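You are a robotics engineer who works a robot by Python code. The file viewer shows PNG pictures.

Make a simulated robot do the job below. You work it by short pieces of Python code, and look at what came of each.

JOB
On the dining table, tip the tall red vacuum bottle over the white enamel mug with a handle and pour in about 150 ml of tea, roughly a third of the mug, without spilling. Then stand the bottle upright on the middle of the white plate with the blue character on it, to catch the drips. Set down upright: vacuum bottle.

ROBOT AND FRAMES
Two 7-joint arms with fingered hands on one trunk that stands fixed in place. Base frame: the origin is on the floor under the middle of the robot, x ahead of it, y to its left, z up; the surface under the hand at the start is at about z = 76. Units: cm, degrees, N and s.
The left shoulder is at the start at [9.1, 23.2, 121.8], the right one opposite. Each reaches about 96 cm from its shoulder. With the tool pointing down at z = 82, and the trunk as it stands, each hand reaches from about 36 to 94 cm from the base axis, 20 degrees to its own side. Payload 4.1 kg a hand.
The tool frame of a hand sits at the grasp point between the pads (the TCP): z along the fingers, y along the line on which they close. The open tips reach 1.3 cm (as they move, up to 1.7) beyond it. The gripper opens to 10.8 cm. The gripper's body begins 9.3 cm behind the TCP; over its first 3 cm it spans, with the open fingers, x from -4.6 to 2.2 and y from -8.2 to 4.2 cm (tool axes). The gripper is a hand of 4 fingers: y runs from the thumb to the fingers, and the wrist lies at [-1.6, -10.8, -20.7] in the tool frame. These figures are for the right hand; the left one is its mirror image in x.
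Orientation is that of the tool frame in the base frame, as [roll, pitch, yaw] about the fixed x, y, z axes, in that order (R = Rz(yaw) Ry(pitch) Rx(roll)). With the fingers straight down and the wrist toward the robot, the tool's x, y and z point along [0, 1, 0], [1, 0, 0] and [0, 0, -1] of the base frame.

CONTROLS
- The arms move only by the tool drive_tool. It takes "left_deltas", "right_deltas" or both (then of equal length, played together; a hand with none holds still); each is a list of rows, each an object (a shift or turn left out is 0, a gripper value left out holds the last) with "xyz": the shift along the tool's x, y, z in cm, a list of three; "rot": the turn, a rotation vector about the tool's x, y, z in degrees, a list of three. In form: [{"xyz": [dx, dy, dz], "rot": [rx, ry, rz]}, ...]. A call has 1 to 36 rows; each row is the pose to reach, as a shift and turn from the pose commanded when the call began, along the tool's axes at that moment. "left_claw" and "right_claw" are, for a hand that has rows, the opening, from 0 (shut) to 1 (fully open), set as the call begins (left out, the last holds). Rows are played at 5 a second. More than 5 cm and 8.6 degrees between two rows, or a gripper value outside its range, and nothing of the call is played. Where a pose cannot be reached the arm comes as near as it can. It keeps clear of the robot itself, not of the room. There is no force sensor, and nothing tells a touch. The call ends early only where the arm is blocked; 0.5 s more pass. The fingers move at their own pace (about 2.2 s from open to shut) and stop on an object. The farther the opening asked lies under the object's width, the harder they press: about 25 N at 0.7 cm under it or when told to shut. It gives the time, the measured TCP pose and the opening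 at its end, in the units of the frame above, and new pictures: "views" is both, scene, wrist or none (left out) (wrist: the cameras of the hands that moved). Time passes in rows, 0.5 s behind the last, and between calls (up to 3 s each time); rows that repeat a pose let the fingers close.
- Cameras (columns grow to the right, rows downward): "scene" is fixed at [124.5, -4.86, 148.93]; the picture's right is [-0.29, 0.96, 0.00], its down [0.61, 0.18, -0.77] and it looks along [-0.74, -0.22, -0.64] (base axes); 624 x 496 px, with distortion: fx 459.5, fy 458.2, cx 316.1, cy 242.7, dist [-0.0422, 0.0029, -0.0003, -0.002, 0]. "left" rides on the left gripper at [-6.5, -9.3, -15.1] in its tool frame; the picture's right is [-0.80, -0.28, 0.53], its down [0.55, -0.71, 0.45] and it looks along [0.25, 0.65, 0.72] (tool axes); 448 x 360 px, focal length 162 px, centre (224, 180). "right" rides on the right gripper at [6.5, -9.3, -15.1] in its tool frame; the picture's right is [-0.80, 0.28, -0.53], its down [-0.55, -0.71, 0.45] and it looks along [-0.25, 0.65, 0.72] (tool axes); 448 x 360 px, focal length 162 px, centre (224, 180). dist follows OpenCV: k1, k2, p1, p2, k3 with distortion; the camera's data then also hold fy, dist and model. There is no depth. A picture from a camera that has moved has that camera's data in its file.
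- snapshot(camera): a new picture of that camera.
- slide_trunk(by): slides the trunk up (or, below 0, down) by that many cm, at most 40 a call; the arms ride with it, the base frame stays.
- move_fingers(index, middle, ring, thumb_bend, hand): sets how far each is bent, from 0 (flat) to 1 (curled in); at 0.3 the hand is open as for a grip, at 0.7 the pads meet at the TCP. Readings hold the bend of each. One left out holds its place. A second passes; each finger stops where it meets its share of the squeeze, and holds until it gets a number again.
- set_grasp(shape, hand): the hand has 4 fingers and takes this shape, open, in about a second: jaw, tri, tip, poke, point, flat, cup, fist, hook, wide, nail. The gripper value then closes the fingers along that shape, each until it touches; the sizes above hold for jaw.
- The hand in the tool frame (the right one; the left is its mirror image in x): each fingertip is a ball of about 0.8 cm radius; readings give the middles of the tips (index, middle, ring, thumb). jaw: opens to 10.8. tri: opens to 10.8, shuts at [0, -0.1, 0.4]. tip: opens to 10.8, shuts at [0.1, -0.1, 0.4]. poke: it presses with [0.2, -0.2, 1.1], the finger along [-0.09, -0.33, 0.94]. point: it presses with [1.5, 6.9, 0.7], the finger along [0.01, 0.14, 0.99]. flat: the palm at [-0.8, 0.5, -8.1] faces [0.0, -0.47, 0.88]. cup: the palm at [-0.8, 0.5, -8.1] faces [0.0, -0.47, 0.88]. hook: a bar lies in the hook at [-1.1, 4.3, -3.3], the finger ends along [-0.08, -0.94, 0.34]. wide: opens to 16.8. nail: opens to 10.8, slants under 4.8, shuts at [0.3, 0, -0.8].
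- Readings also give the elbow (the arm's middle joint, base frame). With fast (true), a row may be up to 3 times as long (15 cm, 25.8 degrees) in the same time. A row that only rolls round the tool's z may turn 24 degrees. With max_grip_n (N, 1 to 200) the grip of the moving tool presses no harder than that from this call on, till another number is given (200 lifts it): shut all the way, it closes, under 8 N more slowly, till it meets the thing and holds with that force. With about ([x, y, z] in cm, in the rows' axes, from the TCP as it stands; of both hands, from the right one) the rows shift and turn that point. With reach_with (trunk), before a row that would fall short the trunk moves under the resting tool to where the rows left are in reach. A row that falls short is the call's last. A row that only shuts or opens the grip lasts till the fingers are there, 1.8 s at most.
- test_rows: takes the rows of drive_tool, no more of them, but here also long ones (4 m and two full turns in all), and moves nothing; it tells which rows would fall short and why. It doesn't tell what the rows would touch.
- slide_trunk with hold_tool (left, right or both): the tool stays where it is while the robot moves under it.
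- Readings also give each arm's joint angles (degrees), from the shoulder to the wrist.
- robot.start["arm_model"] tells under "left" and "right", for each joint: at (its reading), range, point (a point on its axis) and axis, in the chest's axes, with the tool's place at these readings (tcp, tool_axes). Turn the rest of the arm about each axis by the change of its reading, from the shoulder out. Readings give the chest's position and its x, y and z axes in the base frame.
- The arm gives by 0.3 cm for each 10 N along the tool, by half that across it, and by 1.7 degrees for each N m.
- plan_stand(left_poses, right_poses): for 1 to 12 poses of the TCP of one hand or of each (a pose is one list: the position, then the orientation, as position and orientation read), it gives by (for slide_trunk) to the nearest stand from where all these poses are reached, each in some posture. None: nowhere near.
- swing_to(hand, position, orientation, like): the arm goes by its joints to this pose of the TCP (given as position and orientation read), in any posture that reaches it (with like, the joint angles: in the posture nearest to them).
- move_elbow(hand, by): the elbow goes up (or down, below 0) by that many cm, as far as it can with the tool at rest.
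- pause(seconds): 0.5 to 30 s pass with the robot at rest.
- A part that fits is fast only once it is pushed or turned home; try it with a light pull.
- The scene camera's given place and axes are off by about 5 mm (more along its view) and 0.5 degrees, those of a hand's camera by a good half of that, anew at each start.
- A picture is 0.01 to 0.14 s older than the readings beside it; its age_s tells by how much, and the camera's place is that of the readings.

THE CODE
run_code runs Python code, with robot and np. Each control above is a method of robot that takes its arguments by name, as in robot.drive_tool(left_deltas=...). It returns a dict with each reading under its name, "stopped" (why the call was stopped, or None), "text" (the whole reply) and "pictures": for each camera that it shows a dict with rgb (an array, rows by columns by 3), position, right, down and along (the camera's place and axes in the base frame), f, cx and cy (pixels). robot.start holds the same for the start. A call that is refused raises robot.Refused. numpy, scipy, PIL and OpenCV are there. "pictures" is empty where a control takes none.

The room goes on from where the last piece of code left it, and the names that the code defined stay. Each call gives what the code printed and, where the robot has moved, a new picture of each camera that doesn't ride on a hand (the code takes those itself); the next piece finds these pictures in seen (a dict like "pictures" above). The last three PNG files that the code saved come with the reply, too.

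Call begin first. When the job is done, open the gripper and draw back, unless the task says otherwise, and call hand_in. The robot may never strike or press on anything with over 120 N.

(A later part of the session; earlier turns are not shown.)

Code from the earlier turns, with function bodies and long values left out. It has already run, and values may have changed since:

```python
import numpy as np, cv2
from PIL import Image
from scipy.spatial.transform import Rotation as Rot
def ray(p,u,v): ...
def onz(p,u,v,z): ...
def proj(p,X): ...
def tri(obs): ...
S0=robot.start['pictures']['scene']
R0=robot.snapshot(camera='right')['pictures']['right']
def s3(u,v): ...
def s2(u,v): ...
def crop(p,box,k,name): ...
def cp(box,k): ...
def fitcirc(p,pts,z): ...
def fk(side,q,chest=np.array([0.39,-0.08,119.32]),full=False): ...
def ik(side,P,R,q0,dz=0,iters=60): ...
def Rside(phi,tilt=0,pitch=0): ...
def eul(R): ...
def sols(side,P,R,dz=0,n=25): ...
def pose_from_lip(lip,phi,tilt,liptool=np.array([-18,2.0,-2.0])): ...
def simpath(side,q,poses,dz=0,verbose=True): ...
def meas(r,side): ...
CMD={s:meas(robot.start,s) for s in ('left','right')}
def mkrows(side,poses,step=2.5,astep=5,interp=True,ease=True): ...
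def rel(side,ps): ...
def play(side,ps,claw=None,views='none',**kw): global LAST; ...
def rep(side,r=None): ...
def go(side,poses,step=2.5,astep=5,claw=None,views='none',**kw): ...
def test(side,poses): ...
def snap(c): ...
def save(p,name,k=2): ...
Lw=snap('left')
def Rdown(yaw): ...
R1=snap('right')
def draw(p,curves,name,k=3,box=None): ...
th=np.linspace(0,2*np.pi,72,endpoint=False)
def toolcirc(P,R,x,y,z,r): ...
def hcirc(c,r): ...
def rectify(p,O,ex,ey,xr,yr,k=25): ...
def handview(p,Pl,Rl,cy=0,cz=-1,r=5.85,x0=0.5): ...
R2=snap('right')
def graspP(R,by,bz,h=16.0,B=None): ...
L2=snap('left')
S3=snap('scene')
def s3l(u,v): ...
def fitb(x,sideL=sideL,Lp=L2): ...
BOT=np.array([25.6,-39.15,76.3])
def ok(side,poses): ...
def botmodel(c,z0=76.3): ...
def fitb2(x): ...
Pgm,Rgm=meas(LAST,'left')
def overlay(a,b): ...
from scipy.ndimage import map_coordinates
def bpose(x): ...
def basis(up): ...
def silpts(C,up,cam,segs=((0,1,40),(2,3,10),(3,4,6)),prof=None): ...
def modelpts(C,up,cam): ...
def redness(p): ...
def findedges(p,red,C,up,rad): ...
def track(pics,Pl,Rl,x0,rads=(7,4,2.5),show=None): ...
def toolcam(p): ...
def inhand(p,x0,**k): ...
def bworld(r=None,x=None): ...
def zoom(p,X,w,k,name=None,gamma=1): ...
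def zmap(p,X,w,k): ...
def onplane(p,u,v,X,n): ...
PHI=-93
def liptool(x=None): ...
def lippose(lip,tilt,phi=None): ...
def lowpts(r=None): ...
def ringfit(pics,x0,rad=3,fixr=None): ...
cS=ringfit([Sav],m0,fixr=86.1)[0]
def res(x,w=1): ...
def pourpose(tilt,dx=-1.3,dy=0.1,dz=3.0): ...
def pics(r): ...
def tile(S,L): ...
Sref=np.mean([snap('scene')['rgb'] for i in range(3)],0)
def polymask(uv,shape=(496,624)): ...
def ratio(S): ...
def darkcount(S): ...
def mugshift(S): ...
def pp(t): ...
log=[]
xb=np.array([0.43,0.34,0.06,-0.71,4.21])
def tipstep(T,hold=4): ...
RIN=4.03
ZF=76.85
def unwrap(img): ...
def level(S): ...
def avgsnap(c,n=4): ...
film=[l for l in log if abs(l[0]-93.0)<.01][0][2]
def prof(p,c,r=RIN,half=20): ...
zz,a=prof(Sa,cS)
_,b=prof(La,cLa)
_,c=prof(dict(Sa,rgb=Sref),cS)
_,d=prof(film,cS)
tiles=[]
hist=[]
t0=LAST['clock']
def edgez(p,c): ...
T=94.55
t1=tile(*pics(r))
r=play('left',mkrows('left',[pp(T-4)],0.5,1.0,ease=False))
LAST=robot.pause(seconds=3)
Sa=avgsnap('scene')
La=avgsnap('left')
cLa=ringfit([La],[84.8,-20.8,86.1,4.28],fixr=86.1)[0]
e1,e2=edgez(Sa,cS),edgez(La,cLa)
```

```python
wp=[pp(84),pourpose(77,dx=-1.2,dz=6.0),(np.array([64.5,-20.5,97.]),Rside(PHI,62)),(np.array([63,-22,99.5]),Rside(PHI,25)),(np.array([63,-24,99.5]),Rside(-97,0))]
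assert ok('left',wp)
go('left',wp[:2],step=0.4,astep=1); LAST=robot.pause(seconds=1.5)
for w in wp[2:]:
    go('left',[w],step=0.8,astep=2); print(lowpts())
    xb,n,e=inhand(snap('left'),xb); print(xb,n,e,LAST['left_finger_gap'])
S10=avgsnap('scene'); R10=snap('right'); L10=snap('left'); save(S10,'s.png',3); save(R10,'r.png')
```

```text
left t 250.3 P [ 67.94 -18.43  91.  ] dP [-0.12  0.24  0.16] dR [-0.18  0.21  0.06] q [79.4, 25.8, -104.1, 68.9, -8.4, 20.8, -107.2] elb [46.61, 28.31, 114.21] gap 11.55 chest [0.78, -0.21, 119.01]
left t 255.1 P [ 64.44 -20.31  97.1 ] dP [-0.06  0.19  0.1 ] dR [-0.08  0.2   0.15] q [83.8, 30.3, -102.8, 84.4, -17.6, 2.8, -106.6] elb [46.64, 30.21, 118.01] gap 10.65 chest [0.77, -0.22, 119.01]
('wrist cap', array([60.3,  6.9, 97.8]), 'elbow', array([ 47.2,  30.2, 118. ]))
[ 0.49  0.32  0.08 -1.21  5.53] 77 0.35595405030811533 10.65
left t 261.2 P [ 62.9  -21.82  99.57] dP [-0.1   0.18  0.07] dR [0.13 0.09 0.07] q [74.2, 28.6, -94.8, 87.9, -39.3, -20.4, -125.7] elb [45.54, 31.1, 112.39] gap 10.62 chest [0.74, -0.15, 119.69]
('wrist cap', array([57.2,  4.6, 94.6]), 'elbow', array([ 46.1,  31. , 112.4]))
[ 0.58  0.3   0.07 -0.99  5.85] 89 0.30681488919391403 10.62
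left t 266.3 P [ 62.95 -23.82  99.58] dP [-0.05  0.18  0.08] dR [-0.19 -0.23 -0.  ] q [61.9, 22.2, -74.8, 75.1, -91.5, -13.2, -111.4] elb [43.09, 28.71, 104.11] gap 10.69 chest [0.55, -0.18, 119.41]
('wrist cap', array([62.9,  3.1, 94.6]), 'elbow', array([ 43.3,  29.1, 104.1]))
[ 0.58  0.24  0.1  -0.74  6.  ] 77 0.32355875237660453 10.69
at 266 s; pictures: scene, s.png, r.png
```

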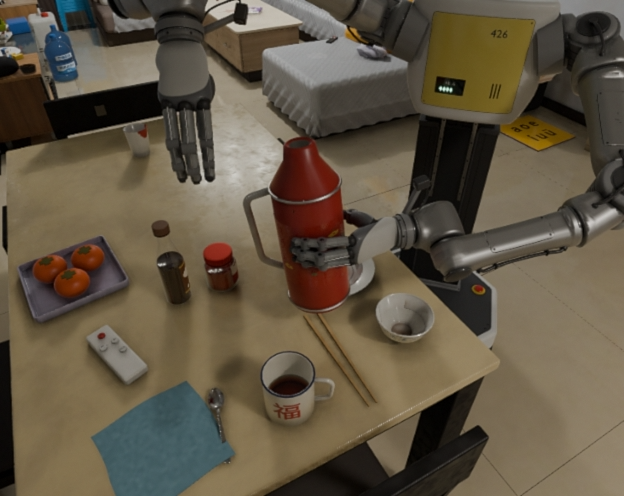

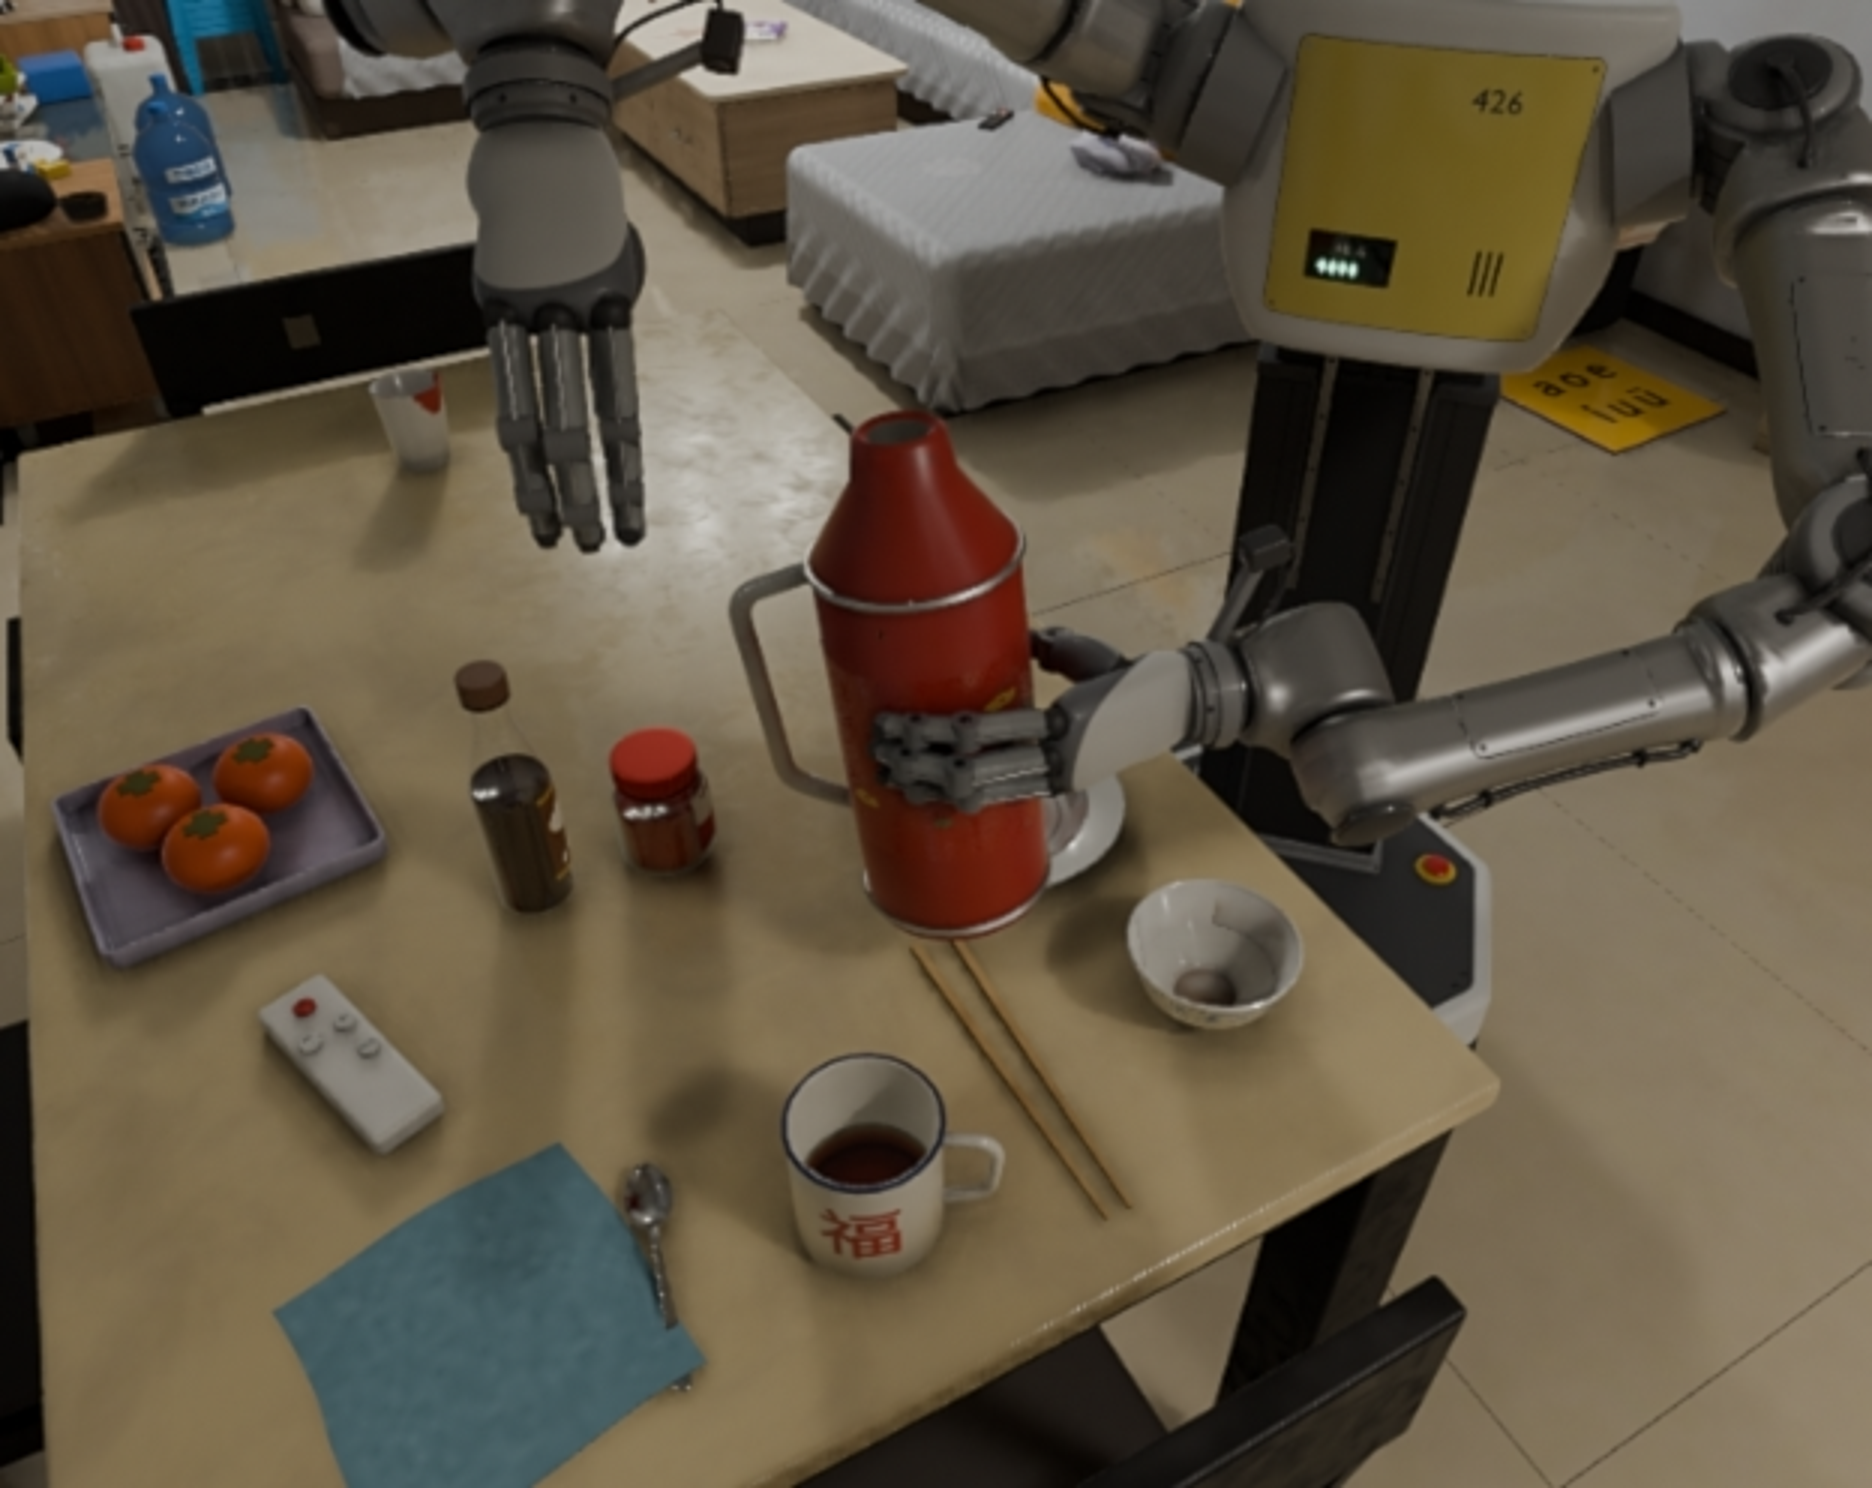

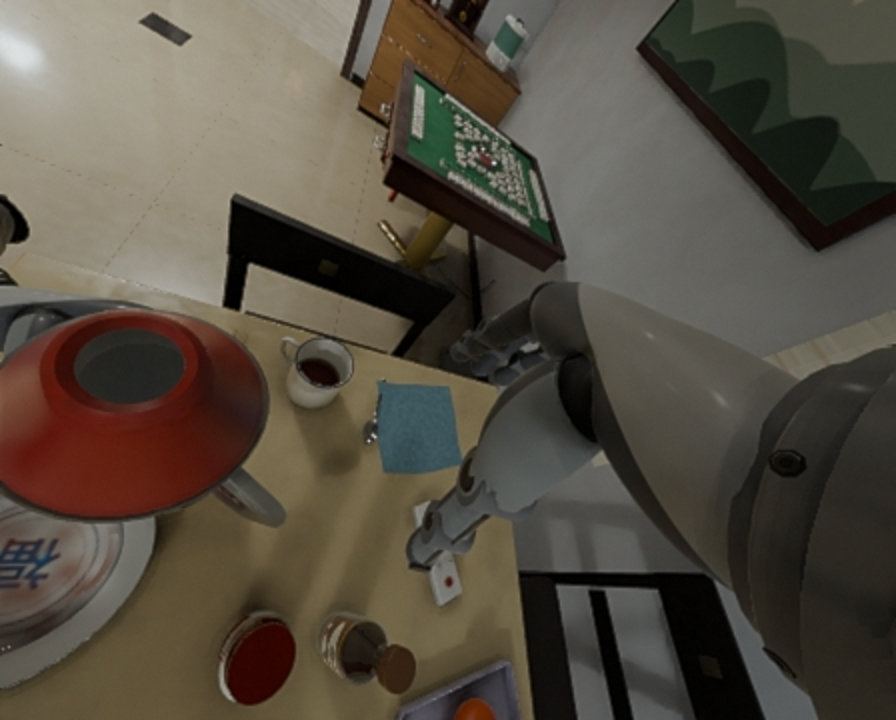

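```python
print(LAST['left_fingertips'],LAST['left_bend'])
print('char',tri([(S0,*s3(993,812)),(R0,*s2(129,371)),(R1,*s3(339,873)),(Lw,*s2(307,510))]))
def toprect(p,z,c=(50.1,-23.9),k=30):
    im,f=rectify(p,np.array([c[0],c[1],z]),np.array([1.,0,0]),np.array([0,1.,0]),(-11,11),(-11,11),k)
    im=(255*(im/255.)**0.8).astype(np.uint8)
    for r_ in (6,10): cv2.circle(im,f(0,0),int(r_*k),(0,255,0),1)
    cv2.circle(im,f(0,0),3,(0,255,0),-1)
    return im
Image.fromarray(np.vstack([np.hstack([toprect(S0,77),toprect(R1,77),toprect(R0,77)]),np.hstack([toprect(R2,77),toprect(R10,77),toprect(L2,77)])])).save('pl.png')
```

```text
[[-0.83, 6.76, 0.03], [0.96, 6.66, 0.28], [2.82, 6.49, 0.02], [0.7, -6.2, 0.09]] [0.29, 0.28, 0.28, 0.35]
char (array([ 50.27, -23.56,  76.58]), [0.587734735510849, 0.3388235202605708, 0.3225223702202644, 0.48282485480568205])
at 266 s; pictures: pl.png
```

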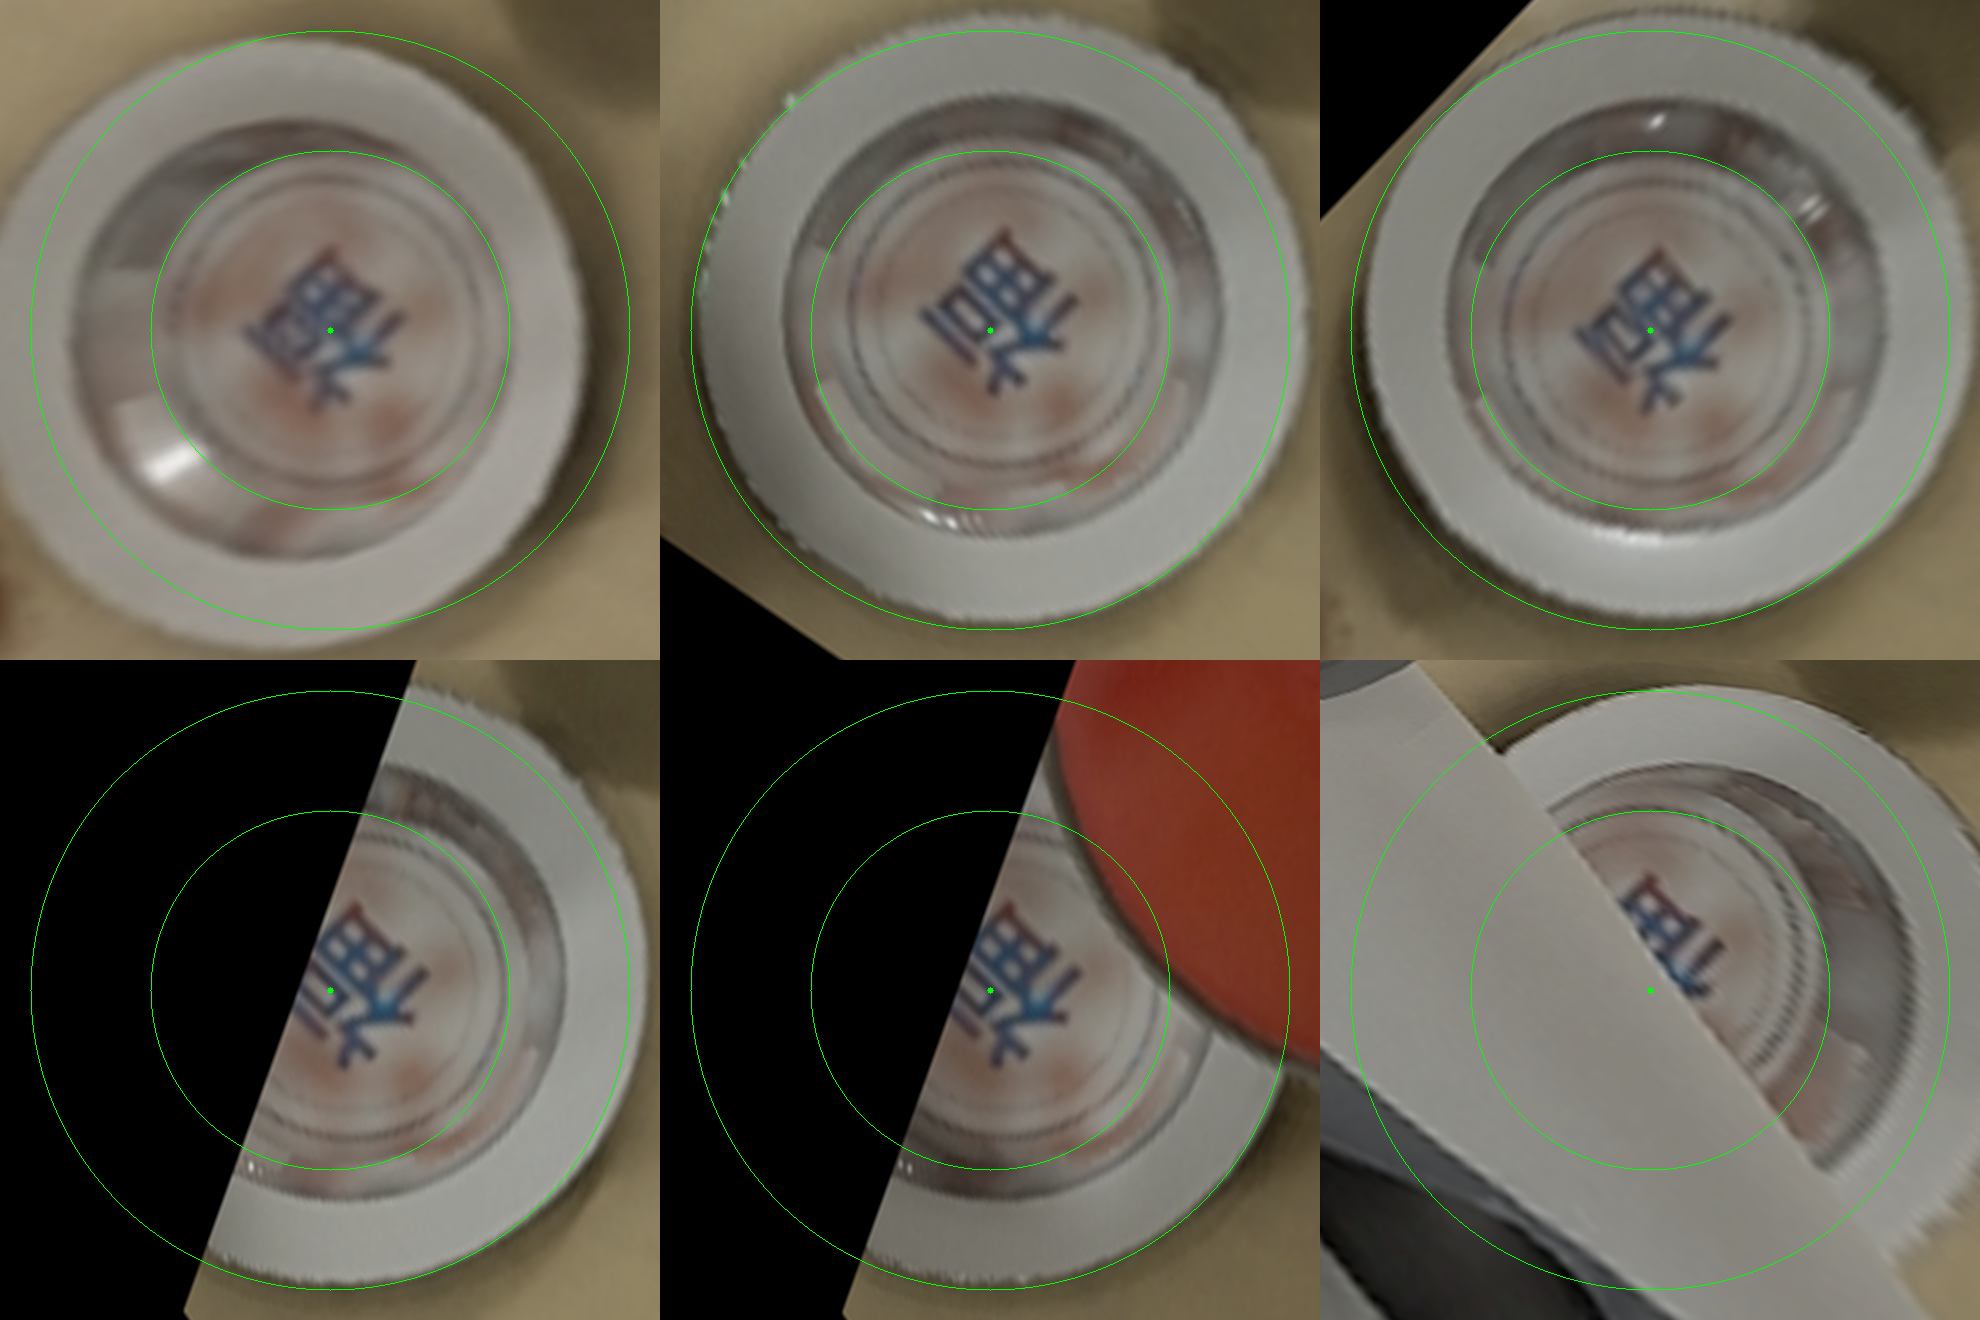

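```python
u_true=Rgm.T@np.array([0,0,1.]); bias=np.array([-0.46,-0.86])-np.degrees(np.arctan(u_true[1:]/-u_true[0])); print('tracker bias',bias)
Rup=Rside(-90)
def wtrack(pics,C,up):
    # world pose of the bottle from the given pictures
    P=C.copy(); u=Rup.T@up; x0=[0,0,0,*np.degrees(np.arctan(u[1:]/-u[0]))]
    x,n,e=track(pics,P,Rup,x0,rads=(5,3,2.5)); c,u=bpose(x); return P+Rup@c,Rup@u,n,e
print('on table, scene:',wtrack([S3],BOT+[0,0,16],np.array([0,0,1.])))
C,up=bworld(); print('now left',C,up,'scene',wtrack([S10],C,up))
def standpose(base,phi,x):
    x=np.array(x,float); x[3:]-=bias
    c,u=bpose(x); R=Rside(phi); w=R@u; ax=np.cross(w,[0,0,1.]); R=Rot.from_rotvec(ax/np.linalg.norm(ax)*np.arcsin(np.linalg.norm(ax))).as_matrix()@R
    return np.array(base,float)-R@(c-16*u),R
PHS=-100
w=standpose([50.3,-23.2,81.5],PHS,xb); print(w[0],eul(w[1]))
assert ok('left',[w,standpose([50.3,-23.2,76.5],PHS,xb)])
go('left',[w],step=0.7,astep=1.2); print(lowpts())
L11=snap('left'); S11=avgsnap('scene'); R11=snap('right')
xb,n,e=inhand(L11,xb); print(xb,n,e,LAST['left_finger_gap'])
C,up=bworld(); print('left',C-16*up,up); Cs,us,n,e=wtrack([S11],C,up); print('scene',Cs-16*us,us,n,e)
save(L11,'l.png',3); crop(S11,(250,100,430,320),5,'s.png'); save(R11,'r.png')
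```

```text
tracker bias [-0.83 -1.02]
on table, scene: (array([ 20.67, -40.9 ,  89.39]), array([-0.02, -0.01,  1.  ]), 152, 0.1317385460380739)
now left [ 63.18 -23.95  99.  ] [-0.03 -0.1   0.99] scene (array([ 60.89, -25.22,  97.46]), array([-0.03, -0.12,  0.99]), 139, 0.19398898208646068)
[ 50.09 -22.99  98.07] [  0.74  82.98 -99.26]
left t 273.1 P [ 50.12 -22.84  98.2 ] dP [0.03 0.15 0.13] dR [-0.01 -0.19  0.41] q [46.7, 22.7, -74.7, 92.8, -80.9, -20.1, -134.7] elb [37.06, 31.82, 95.97] gap 10.69 chest [0.55, -0.23, 119.32]
('wrist cap', array([49.1,  1.7, 86.4]), 'elbow', array([37.3, 31.9, 95.6]))
[ 0.62  0.26  0.09 -1.1   7.34] 88 0.24049971187785774 10.69
left [ 50.74 -23.02  81.6 ] [-0.02 -0.    1.  ]
scene [ 47.93 -24.11  79.89] [-0.03 -0.02  1.  ] 135 0.18473647540704485
at 273 s; pictures: scene, l.png, s.png, r.png
```

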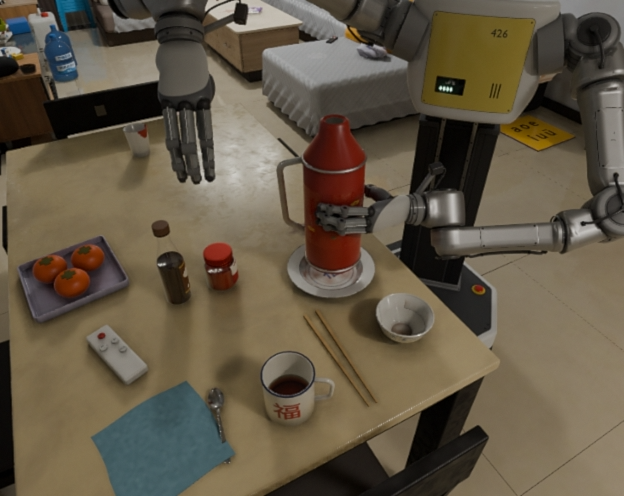

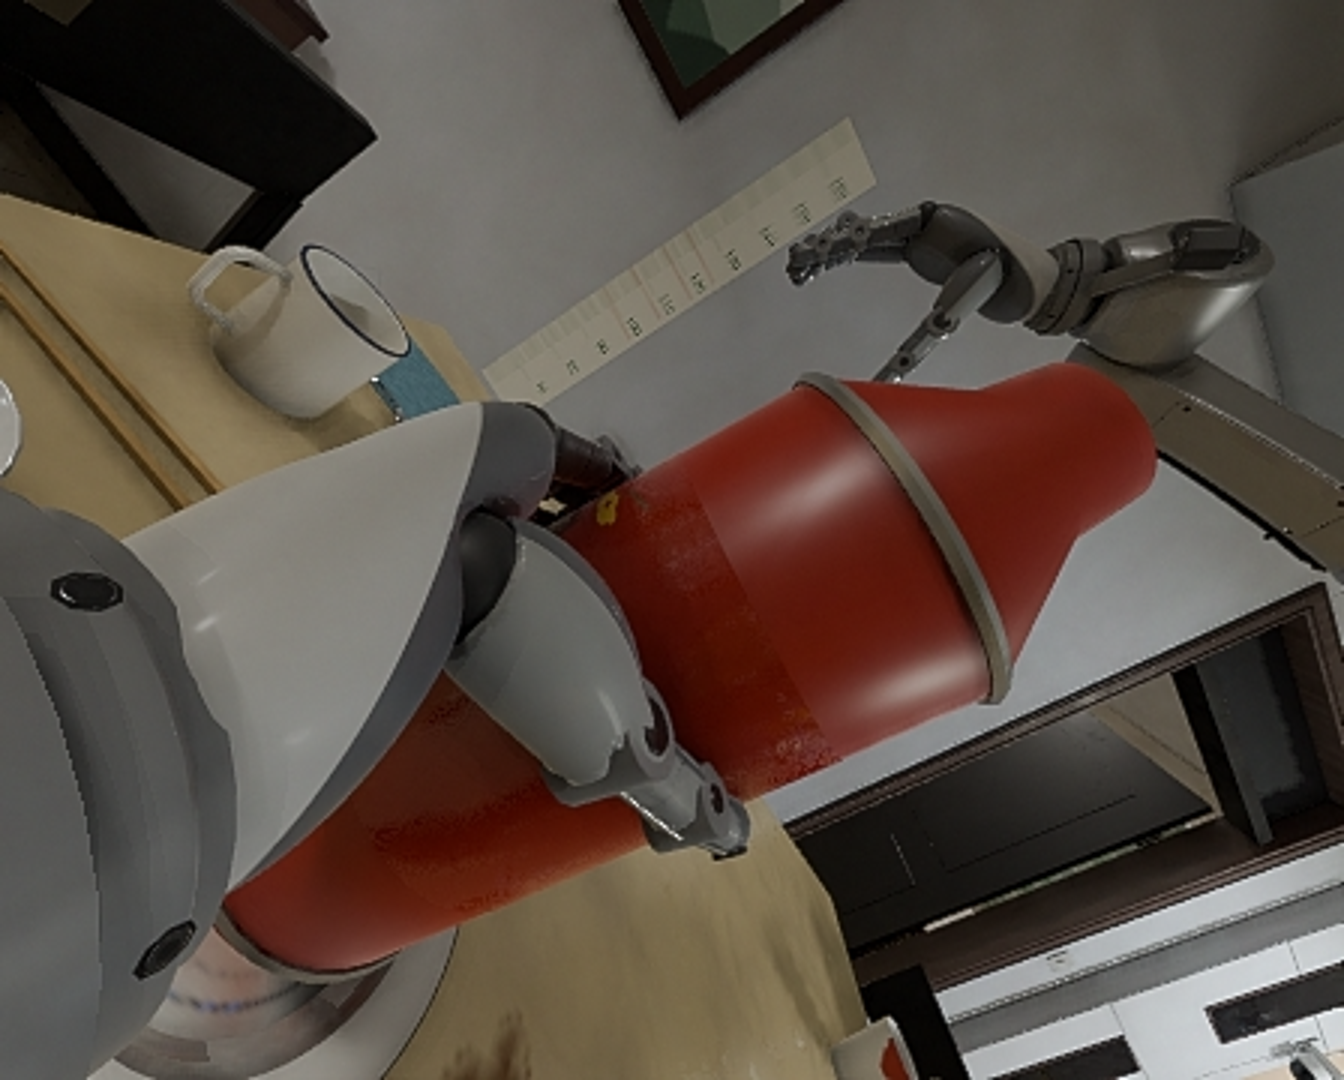

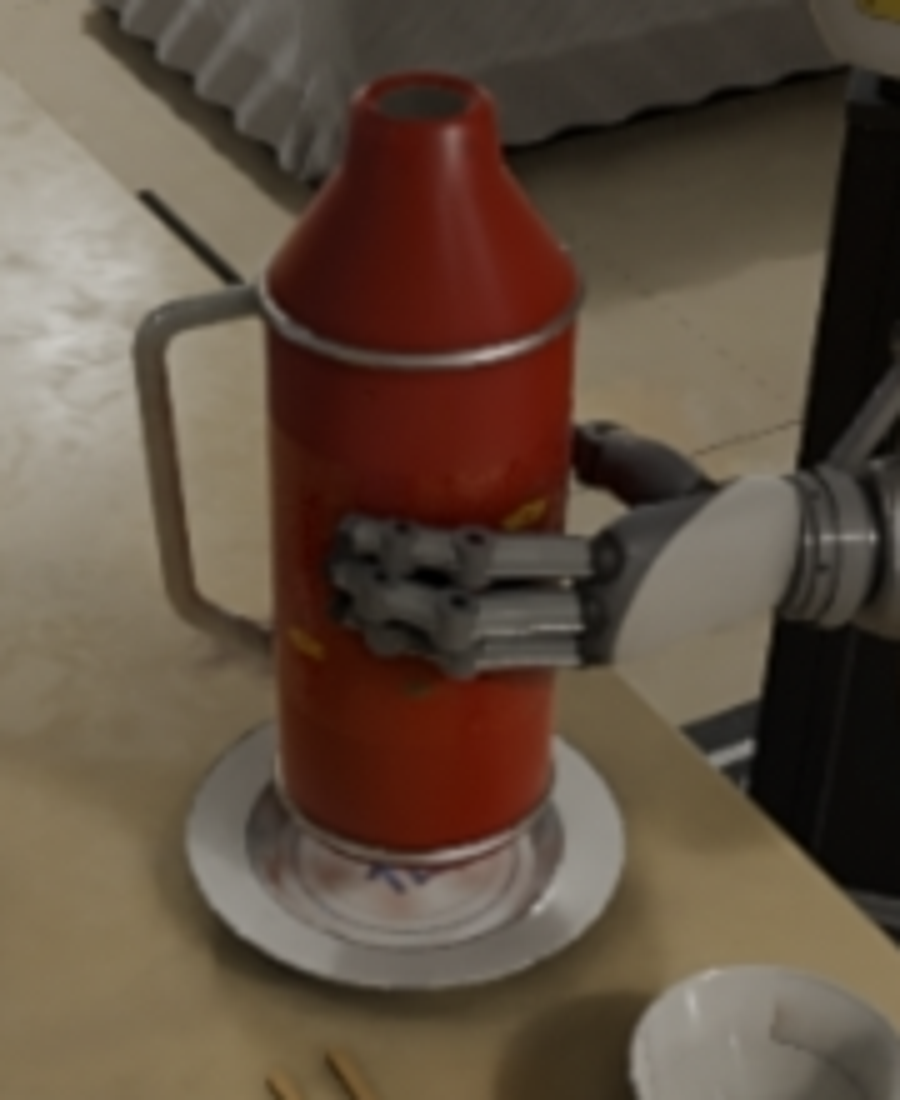

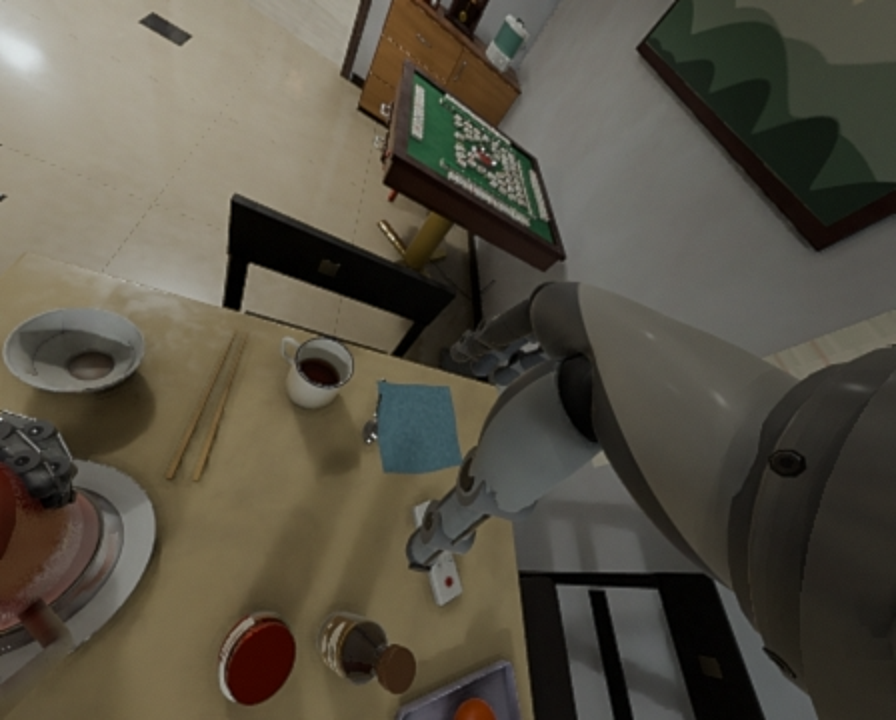

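```python
w=standpose([50.4,-23.2,78.5],PHS,xb); assert ok('left',[w])
go('left',[w],step=0.4,astep=0.6); print(lowpts())
L12=avgsnap('left',2); S12=avgsnap('scene'); R12=avgsnap('right',3)
xb,n,e=inhand(L12,xb); print(xb,n,e,LAST['left_finger_gap'])
C,up=bworld(); print('left',C-16*up,up); Cs,us,n,e=wtrack([S12],C,up); print('scene',Cs-16*us,us,n,e)
def toprect2(p,z,c=(50.3,-23.6),k=30):
    im,f=rectify(p,np.array([c[0],c[1],z]),np.array([1.,0,0]),np.array([0,1.,0]),(-11,11),(-11,11),k)
    im=(255*(im/255.)**0.7).astype(np.uint8)
    for r_ in (6.2,7.2,9.9):
        for a in th: cv2.circle(im,f(r_*np.cos(a),r_*np.sin(a)),1,(0,255,0),-1)
    return im
Image.fromarray(np.hstack([toprect2(S12,78.7),toprect2(L12,78.7),toprect2(R12,78.7)])).save('pl.png')
crop(S12,(275,220,390,310),10,'s.png')
```

```text
left t 276.0 P [ 50.08 -22.74  95.22] dP [-0.1   0.24  0.12] dR [ 0.03 -0.15 -0.19] q [47.3, 22.3, -76.9, 88.4, -93.1, -22.5, -120.4] elb [37.3, 31.52, 95.81] gap 10.69 chest [0.53, -0.22, 119.32]
('wrist cap', array([50.6,  2.4, 84.9]), 'elbow', array([37.4, 31.6, 95.7]))
[ 0.62  0.26  0.09 -1.09  7.53] 86 0.24941391816933134 10.69
left [ 50.52 -23.22  78.62] [-0.01  0.02  1.  ]
scene [ 47.62 -24.37  76.86] [-0.02  0.    1.  ] 137 0.17322490368509247
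at 276 s; pictures: scene, pl.png, s.png
```

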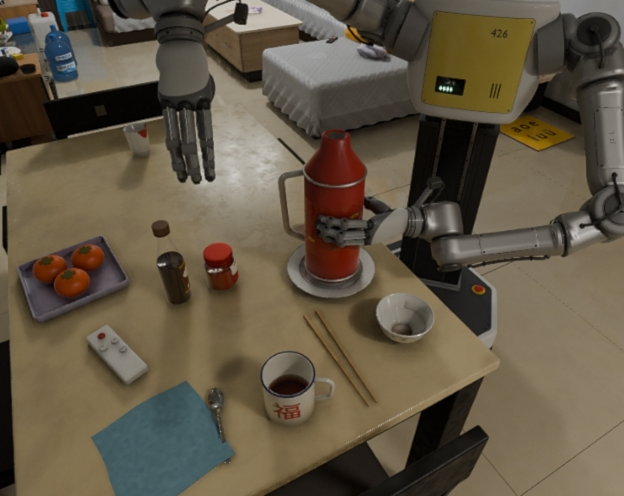

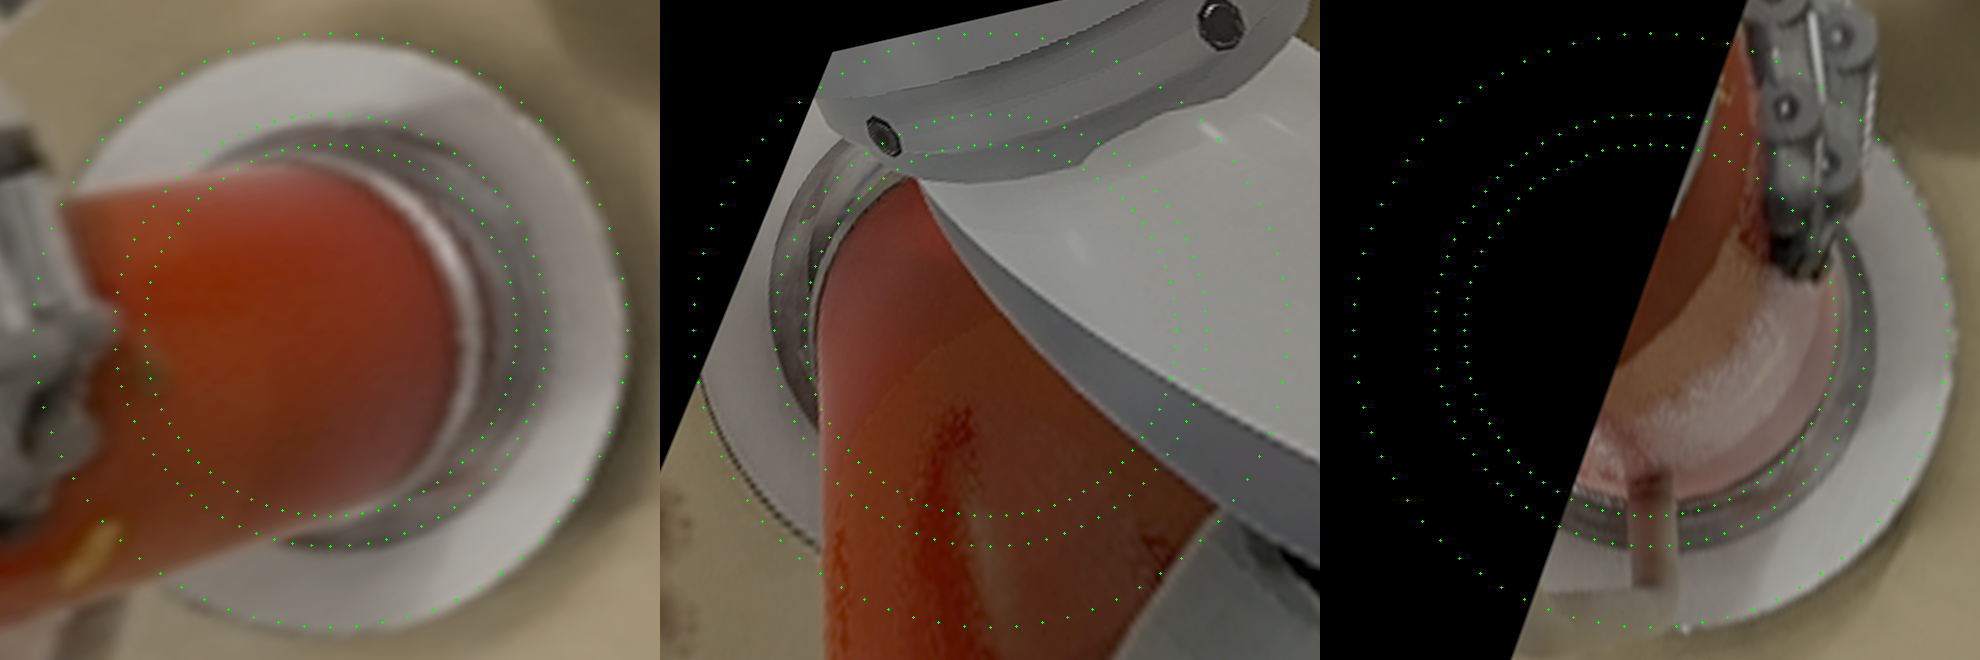

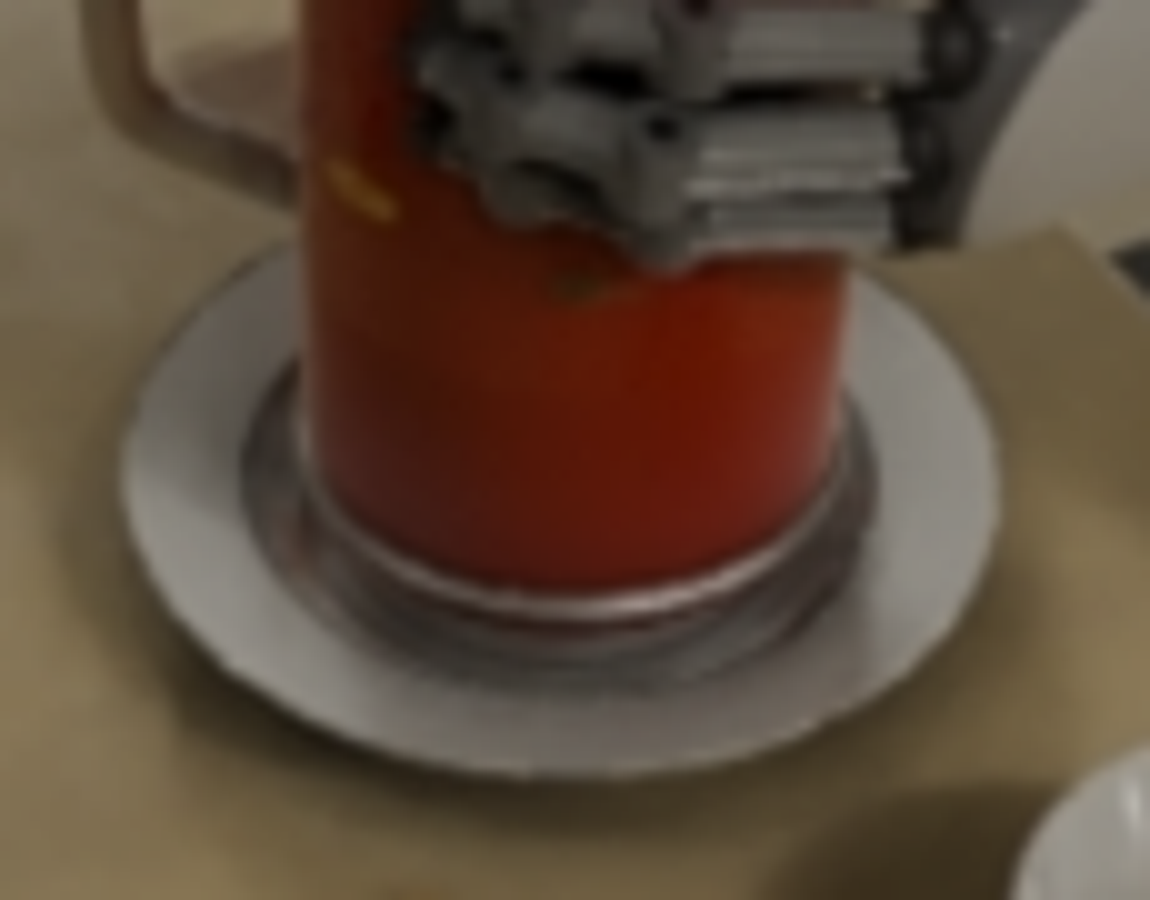

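```python
xs=xb.copy()
def pose_at(z): return standpose([50.45,-23.5,z],PHS,xs)
def topshift(Sa_,Sb_,box=(300,125,375,200)):
    a=redness(Sa_)[box[1]:box[3],box[0]:box[2]].astype(np.float32); b=redness(Sb_)[box[1]:box[3],box[0]:box[2]].astype(np.float32)
    M=np.eye(2,3,dtype=np.float32); _,M=cv2.findTransformECC(a,b,M,cv2.MOTION_TRANSLATION,(3,60,1e-5),None,3); return M[:,2]
play('left',mkrows('left',[pose_at(78.0)],0.2,0.5)); Sp=snap('scene'); Lp=snap('left'); x0,_,_=inhand(Lp,xb); z0=meas(LAST,'left')[0][2]; print(x0,z0)
for z in np.arange(77.7,75.9,-0.3):
    r=play('left',mkrows('left',[pose_at(z)],0.15,0.5,ease=False)+[pose_at(z)],views='both'); S,L=pics(r)
    x,_,_=inhand(L,x0); sh=topshift(Sp,S); Pm,Rm=meas(r,'left')
    print(round(z,1),'hand dz',round(Pm[2]-z0,2),'top px',sh,'inhand',x,'dP',Pm-CMD['left'][0],r['left_finger_gap'])
    if x[0]<x0[0]-0.12 or abs(x[3]-x0[3])>1.0 or abs(x[4]-x0[4])>1.2: break
crop(S,(275,220,390,310),10,'s.png'); save(L,'l.png')
```

```text
[ 0.63  0.26  0.09 -1.11  7.49] 94.68
77.7 hand dz -0.25 top px [-0.56  1.28] inhand [ 0.63  0.26  0.11 -1.13  7.61] dP [-0.01  0.15  0.13] 10.69
77.4 hand dz -0.5 top px [-0.83  2.26] inhand [ 0.62  0.26  0.11 -1.12  7.64] dP [-0.04  0.11  0.18] 10.69
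77.1 hand dz -0.95 top px [-0.82  3.69] inhand [ 0.63  0.27  0.11 -1.14  7.77] dP [-0.18  0.1   0.03] 10.69
76.8 hand dz -1.27 top px [-0.71  5.39] inhand [ 0.63  0.26  0.11 -1.14  7.71] dP [-0.09  0.13  0.01] 10.69
76.5 hand dz -1.48 top px [-1.15  6.85] inhand [ 0.62  0.27  0.13 -1.1   7.8 ] dP [-0.04  0.03  0.1 ] 10.69
76.2 hand dz -1.53 top px [-0.78  7.2 ] inhand [ 0.6   0.28  0.12 -1.1   7.57] dP [-0.17  0.11  0.35] 10.69
at 284 s; pictures: scene, s.png, l.png
```

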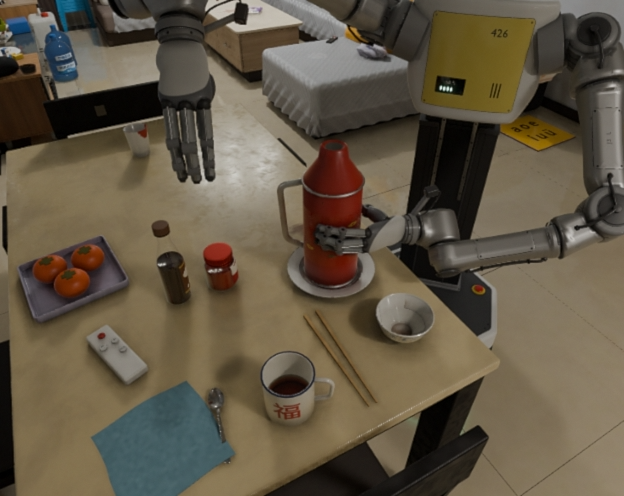

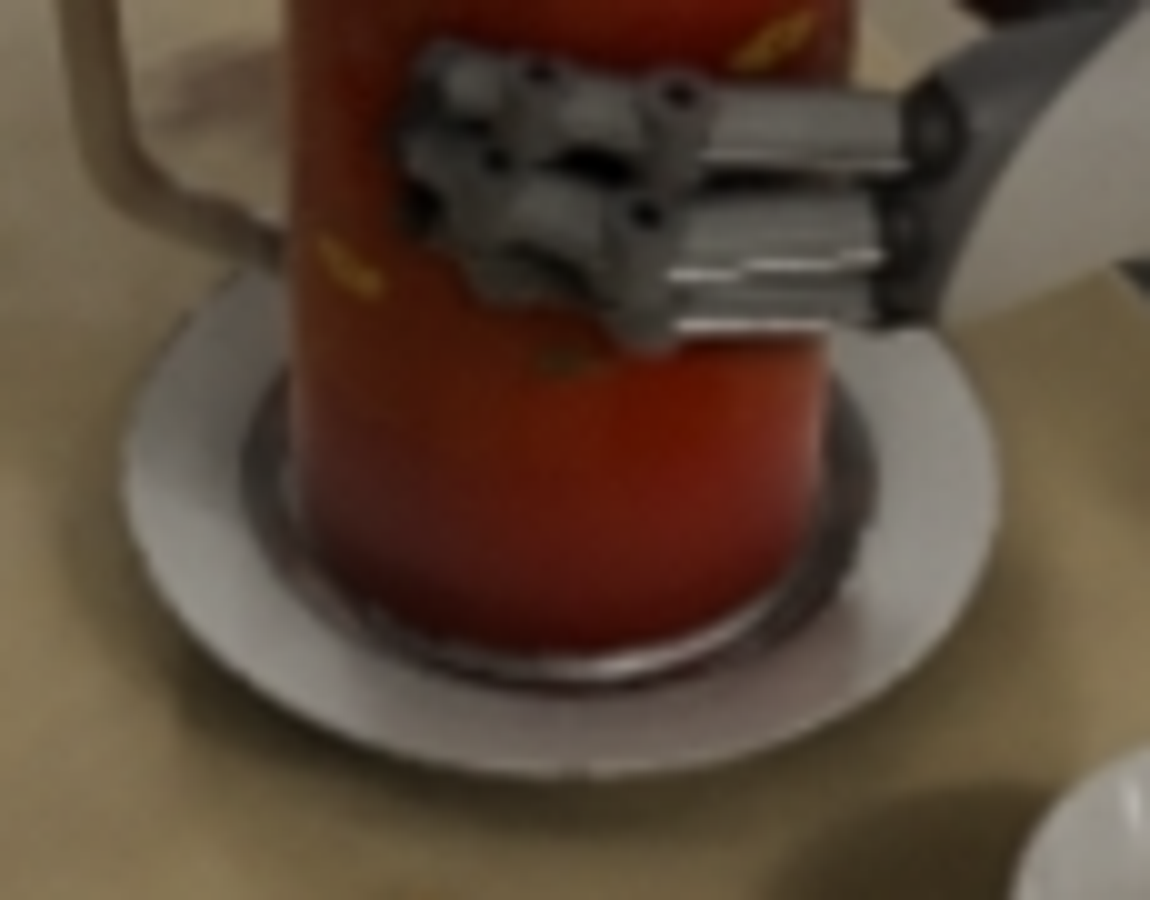

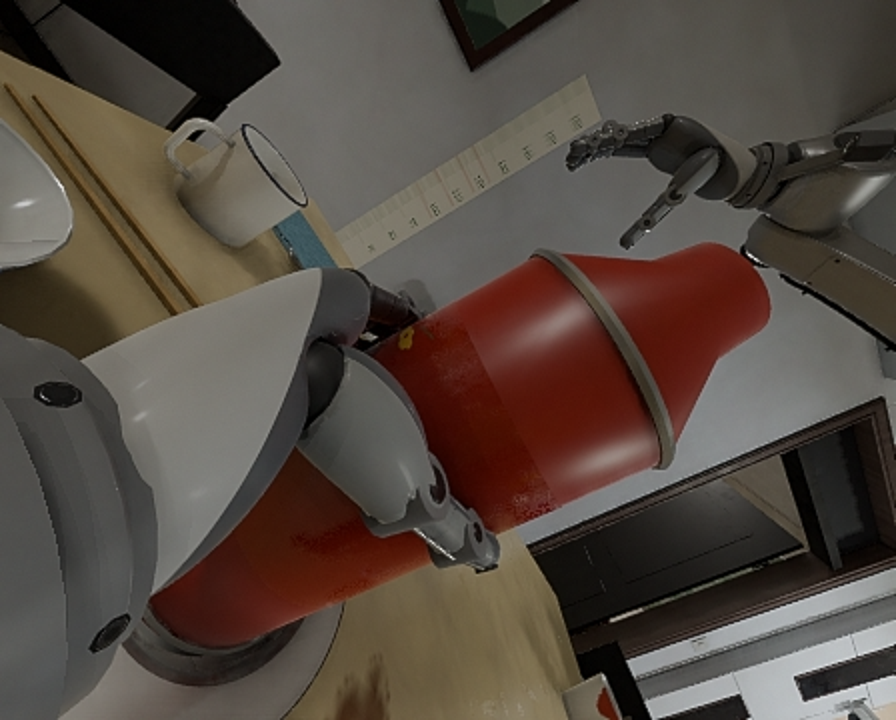

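```python
Sb=S
play('left',[pose_at(76.35)])
for c in (0.72,0.8,1.0):
    r=play('left',[CMD['left']]*5,claw=c,views='both'); S,L=pics(r)
    x,_,_=inhand(L,x); print(c,r['left_finger_gap'],'top px',topshift(Sb,S),x,r['left_fingertips'])
C,up=bworld(x=x); print(wtrack([S],C,up)); rep('left'); print(lowpts())
crop(S,(250,120,430,320),5,'s.png'); save(L,'l.png')
```

```text
0.72 12.32 top px [-0.03  0.15] [ 0.61  0.27  0.09 -0.29  7.56] [[-0.81, 6.97, -0.09], [0.95, 6.91, -0.01], [2.8, 6.89, -0.38], [0.82, -6.71, -0.22]]
0.8 13.43 top px [-0.02  0.14] [ 0.61  0.25  0.12 -0.26  7.52] [[-0.76, 7.52, -0.57], [1.03, 7.53, -0.39], [2.78, 7.54, -0.84], [0.86, -7.39, -0.44]]
1.0 16.78 top px [-0.02  0.15] [ 0.57  0.18  0.08 -0.29  7.52] [[-0.95, 9.09, -1.89], [1.01, 9.26, -1.9], [2.74, 9.28, -2.13], [1.01, -9.01, -1.56]]
(array([ 47.34, -24.68,  90.68]), array([0., 0., 1.]), 127, 0.16880291884588078)
left t 290.4 P [ 50.28 -23.05  93.11] dP [0.05 0.22 0.16] dR [-0.19 -0.17  0.21] q [47.4, 21.1, -78.8, 84.8, -97.2, -25.0, -115.5] elb [37.19, 30.64, 95.53] gap 16.78 chest [0.51, -0.15, 119.37]
('wrist cap', array([51. ,  2.5, 83.3]), 'elbow', array([37.4, 30.9, 95.5]))
at 290 s; pictures: scene, s.png, l.png
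```

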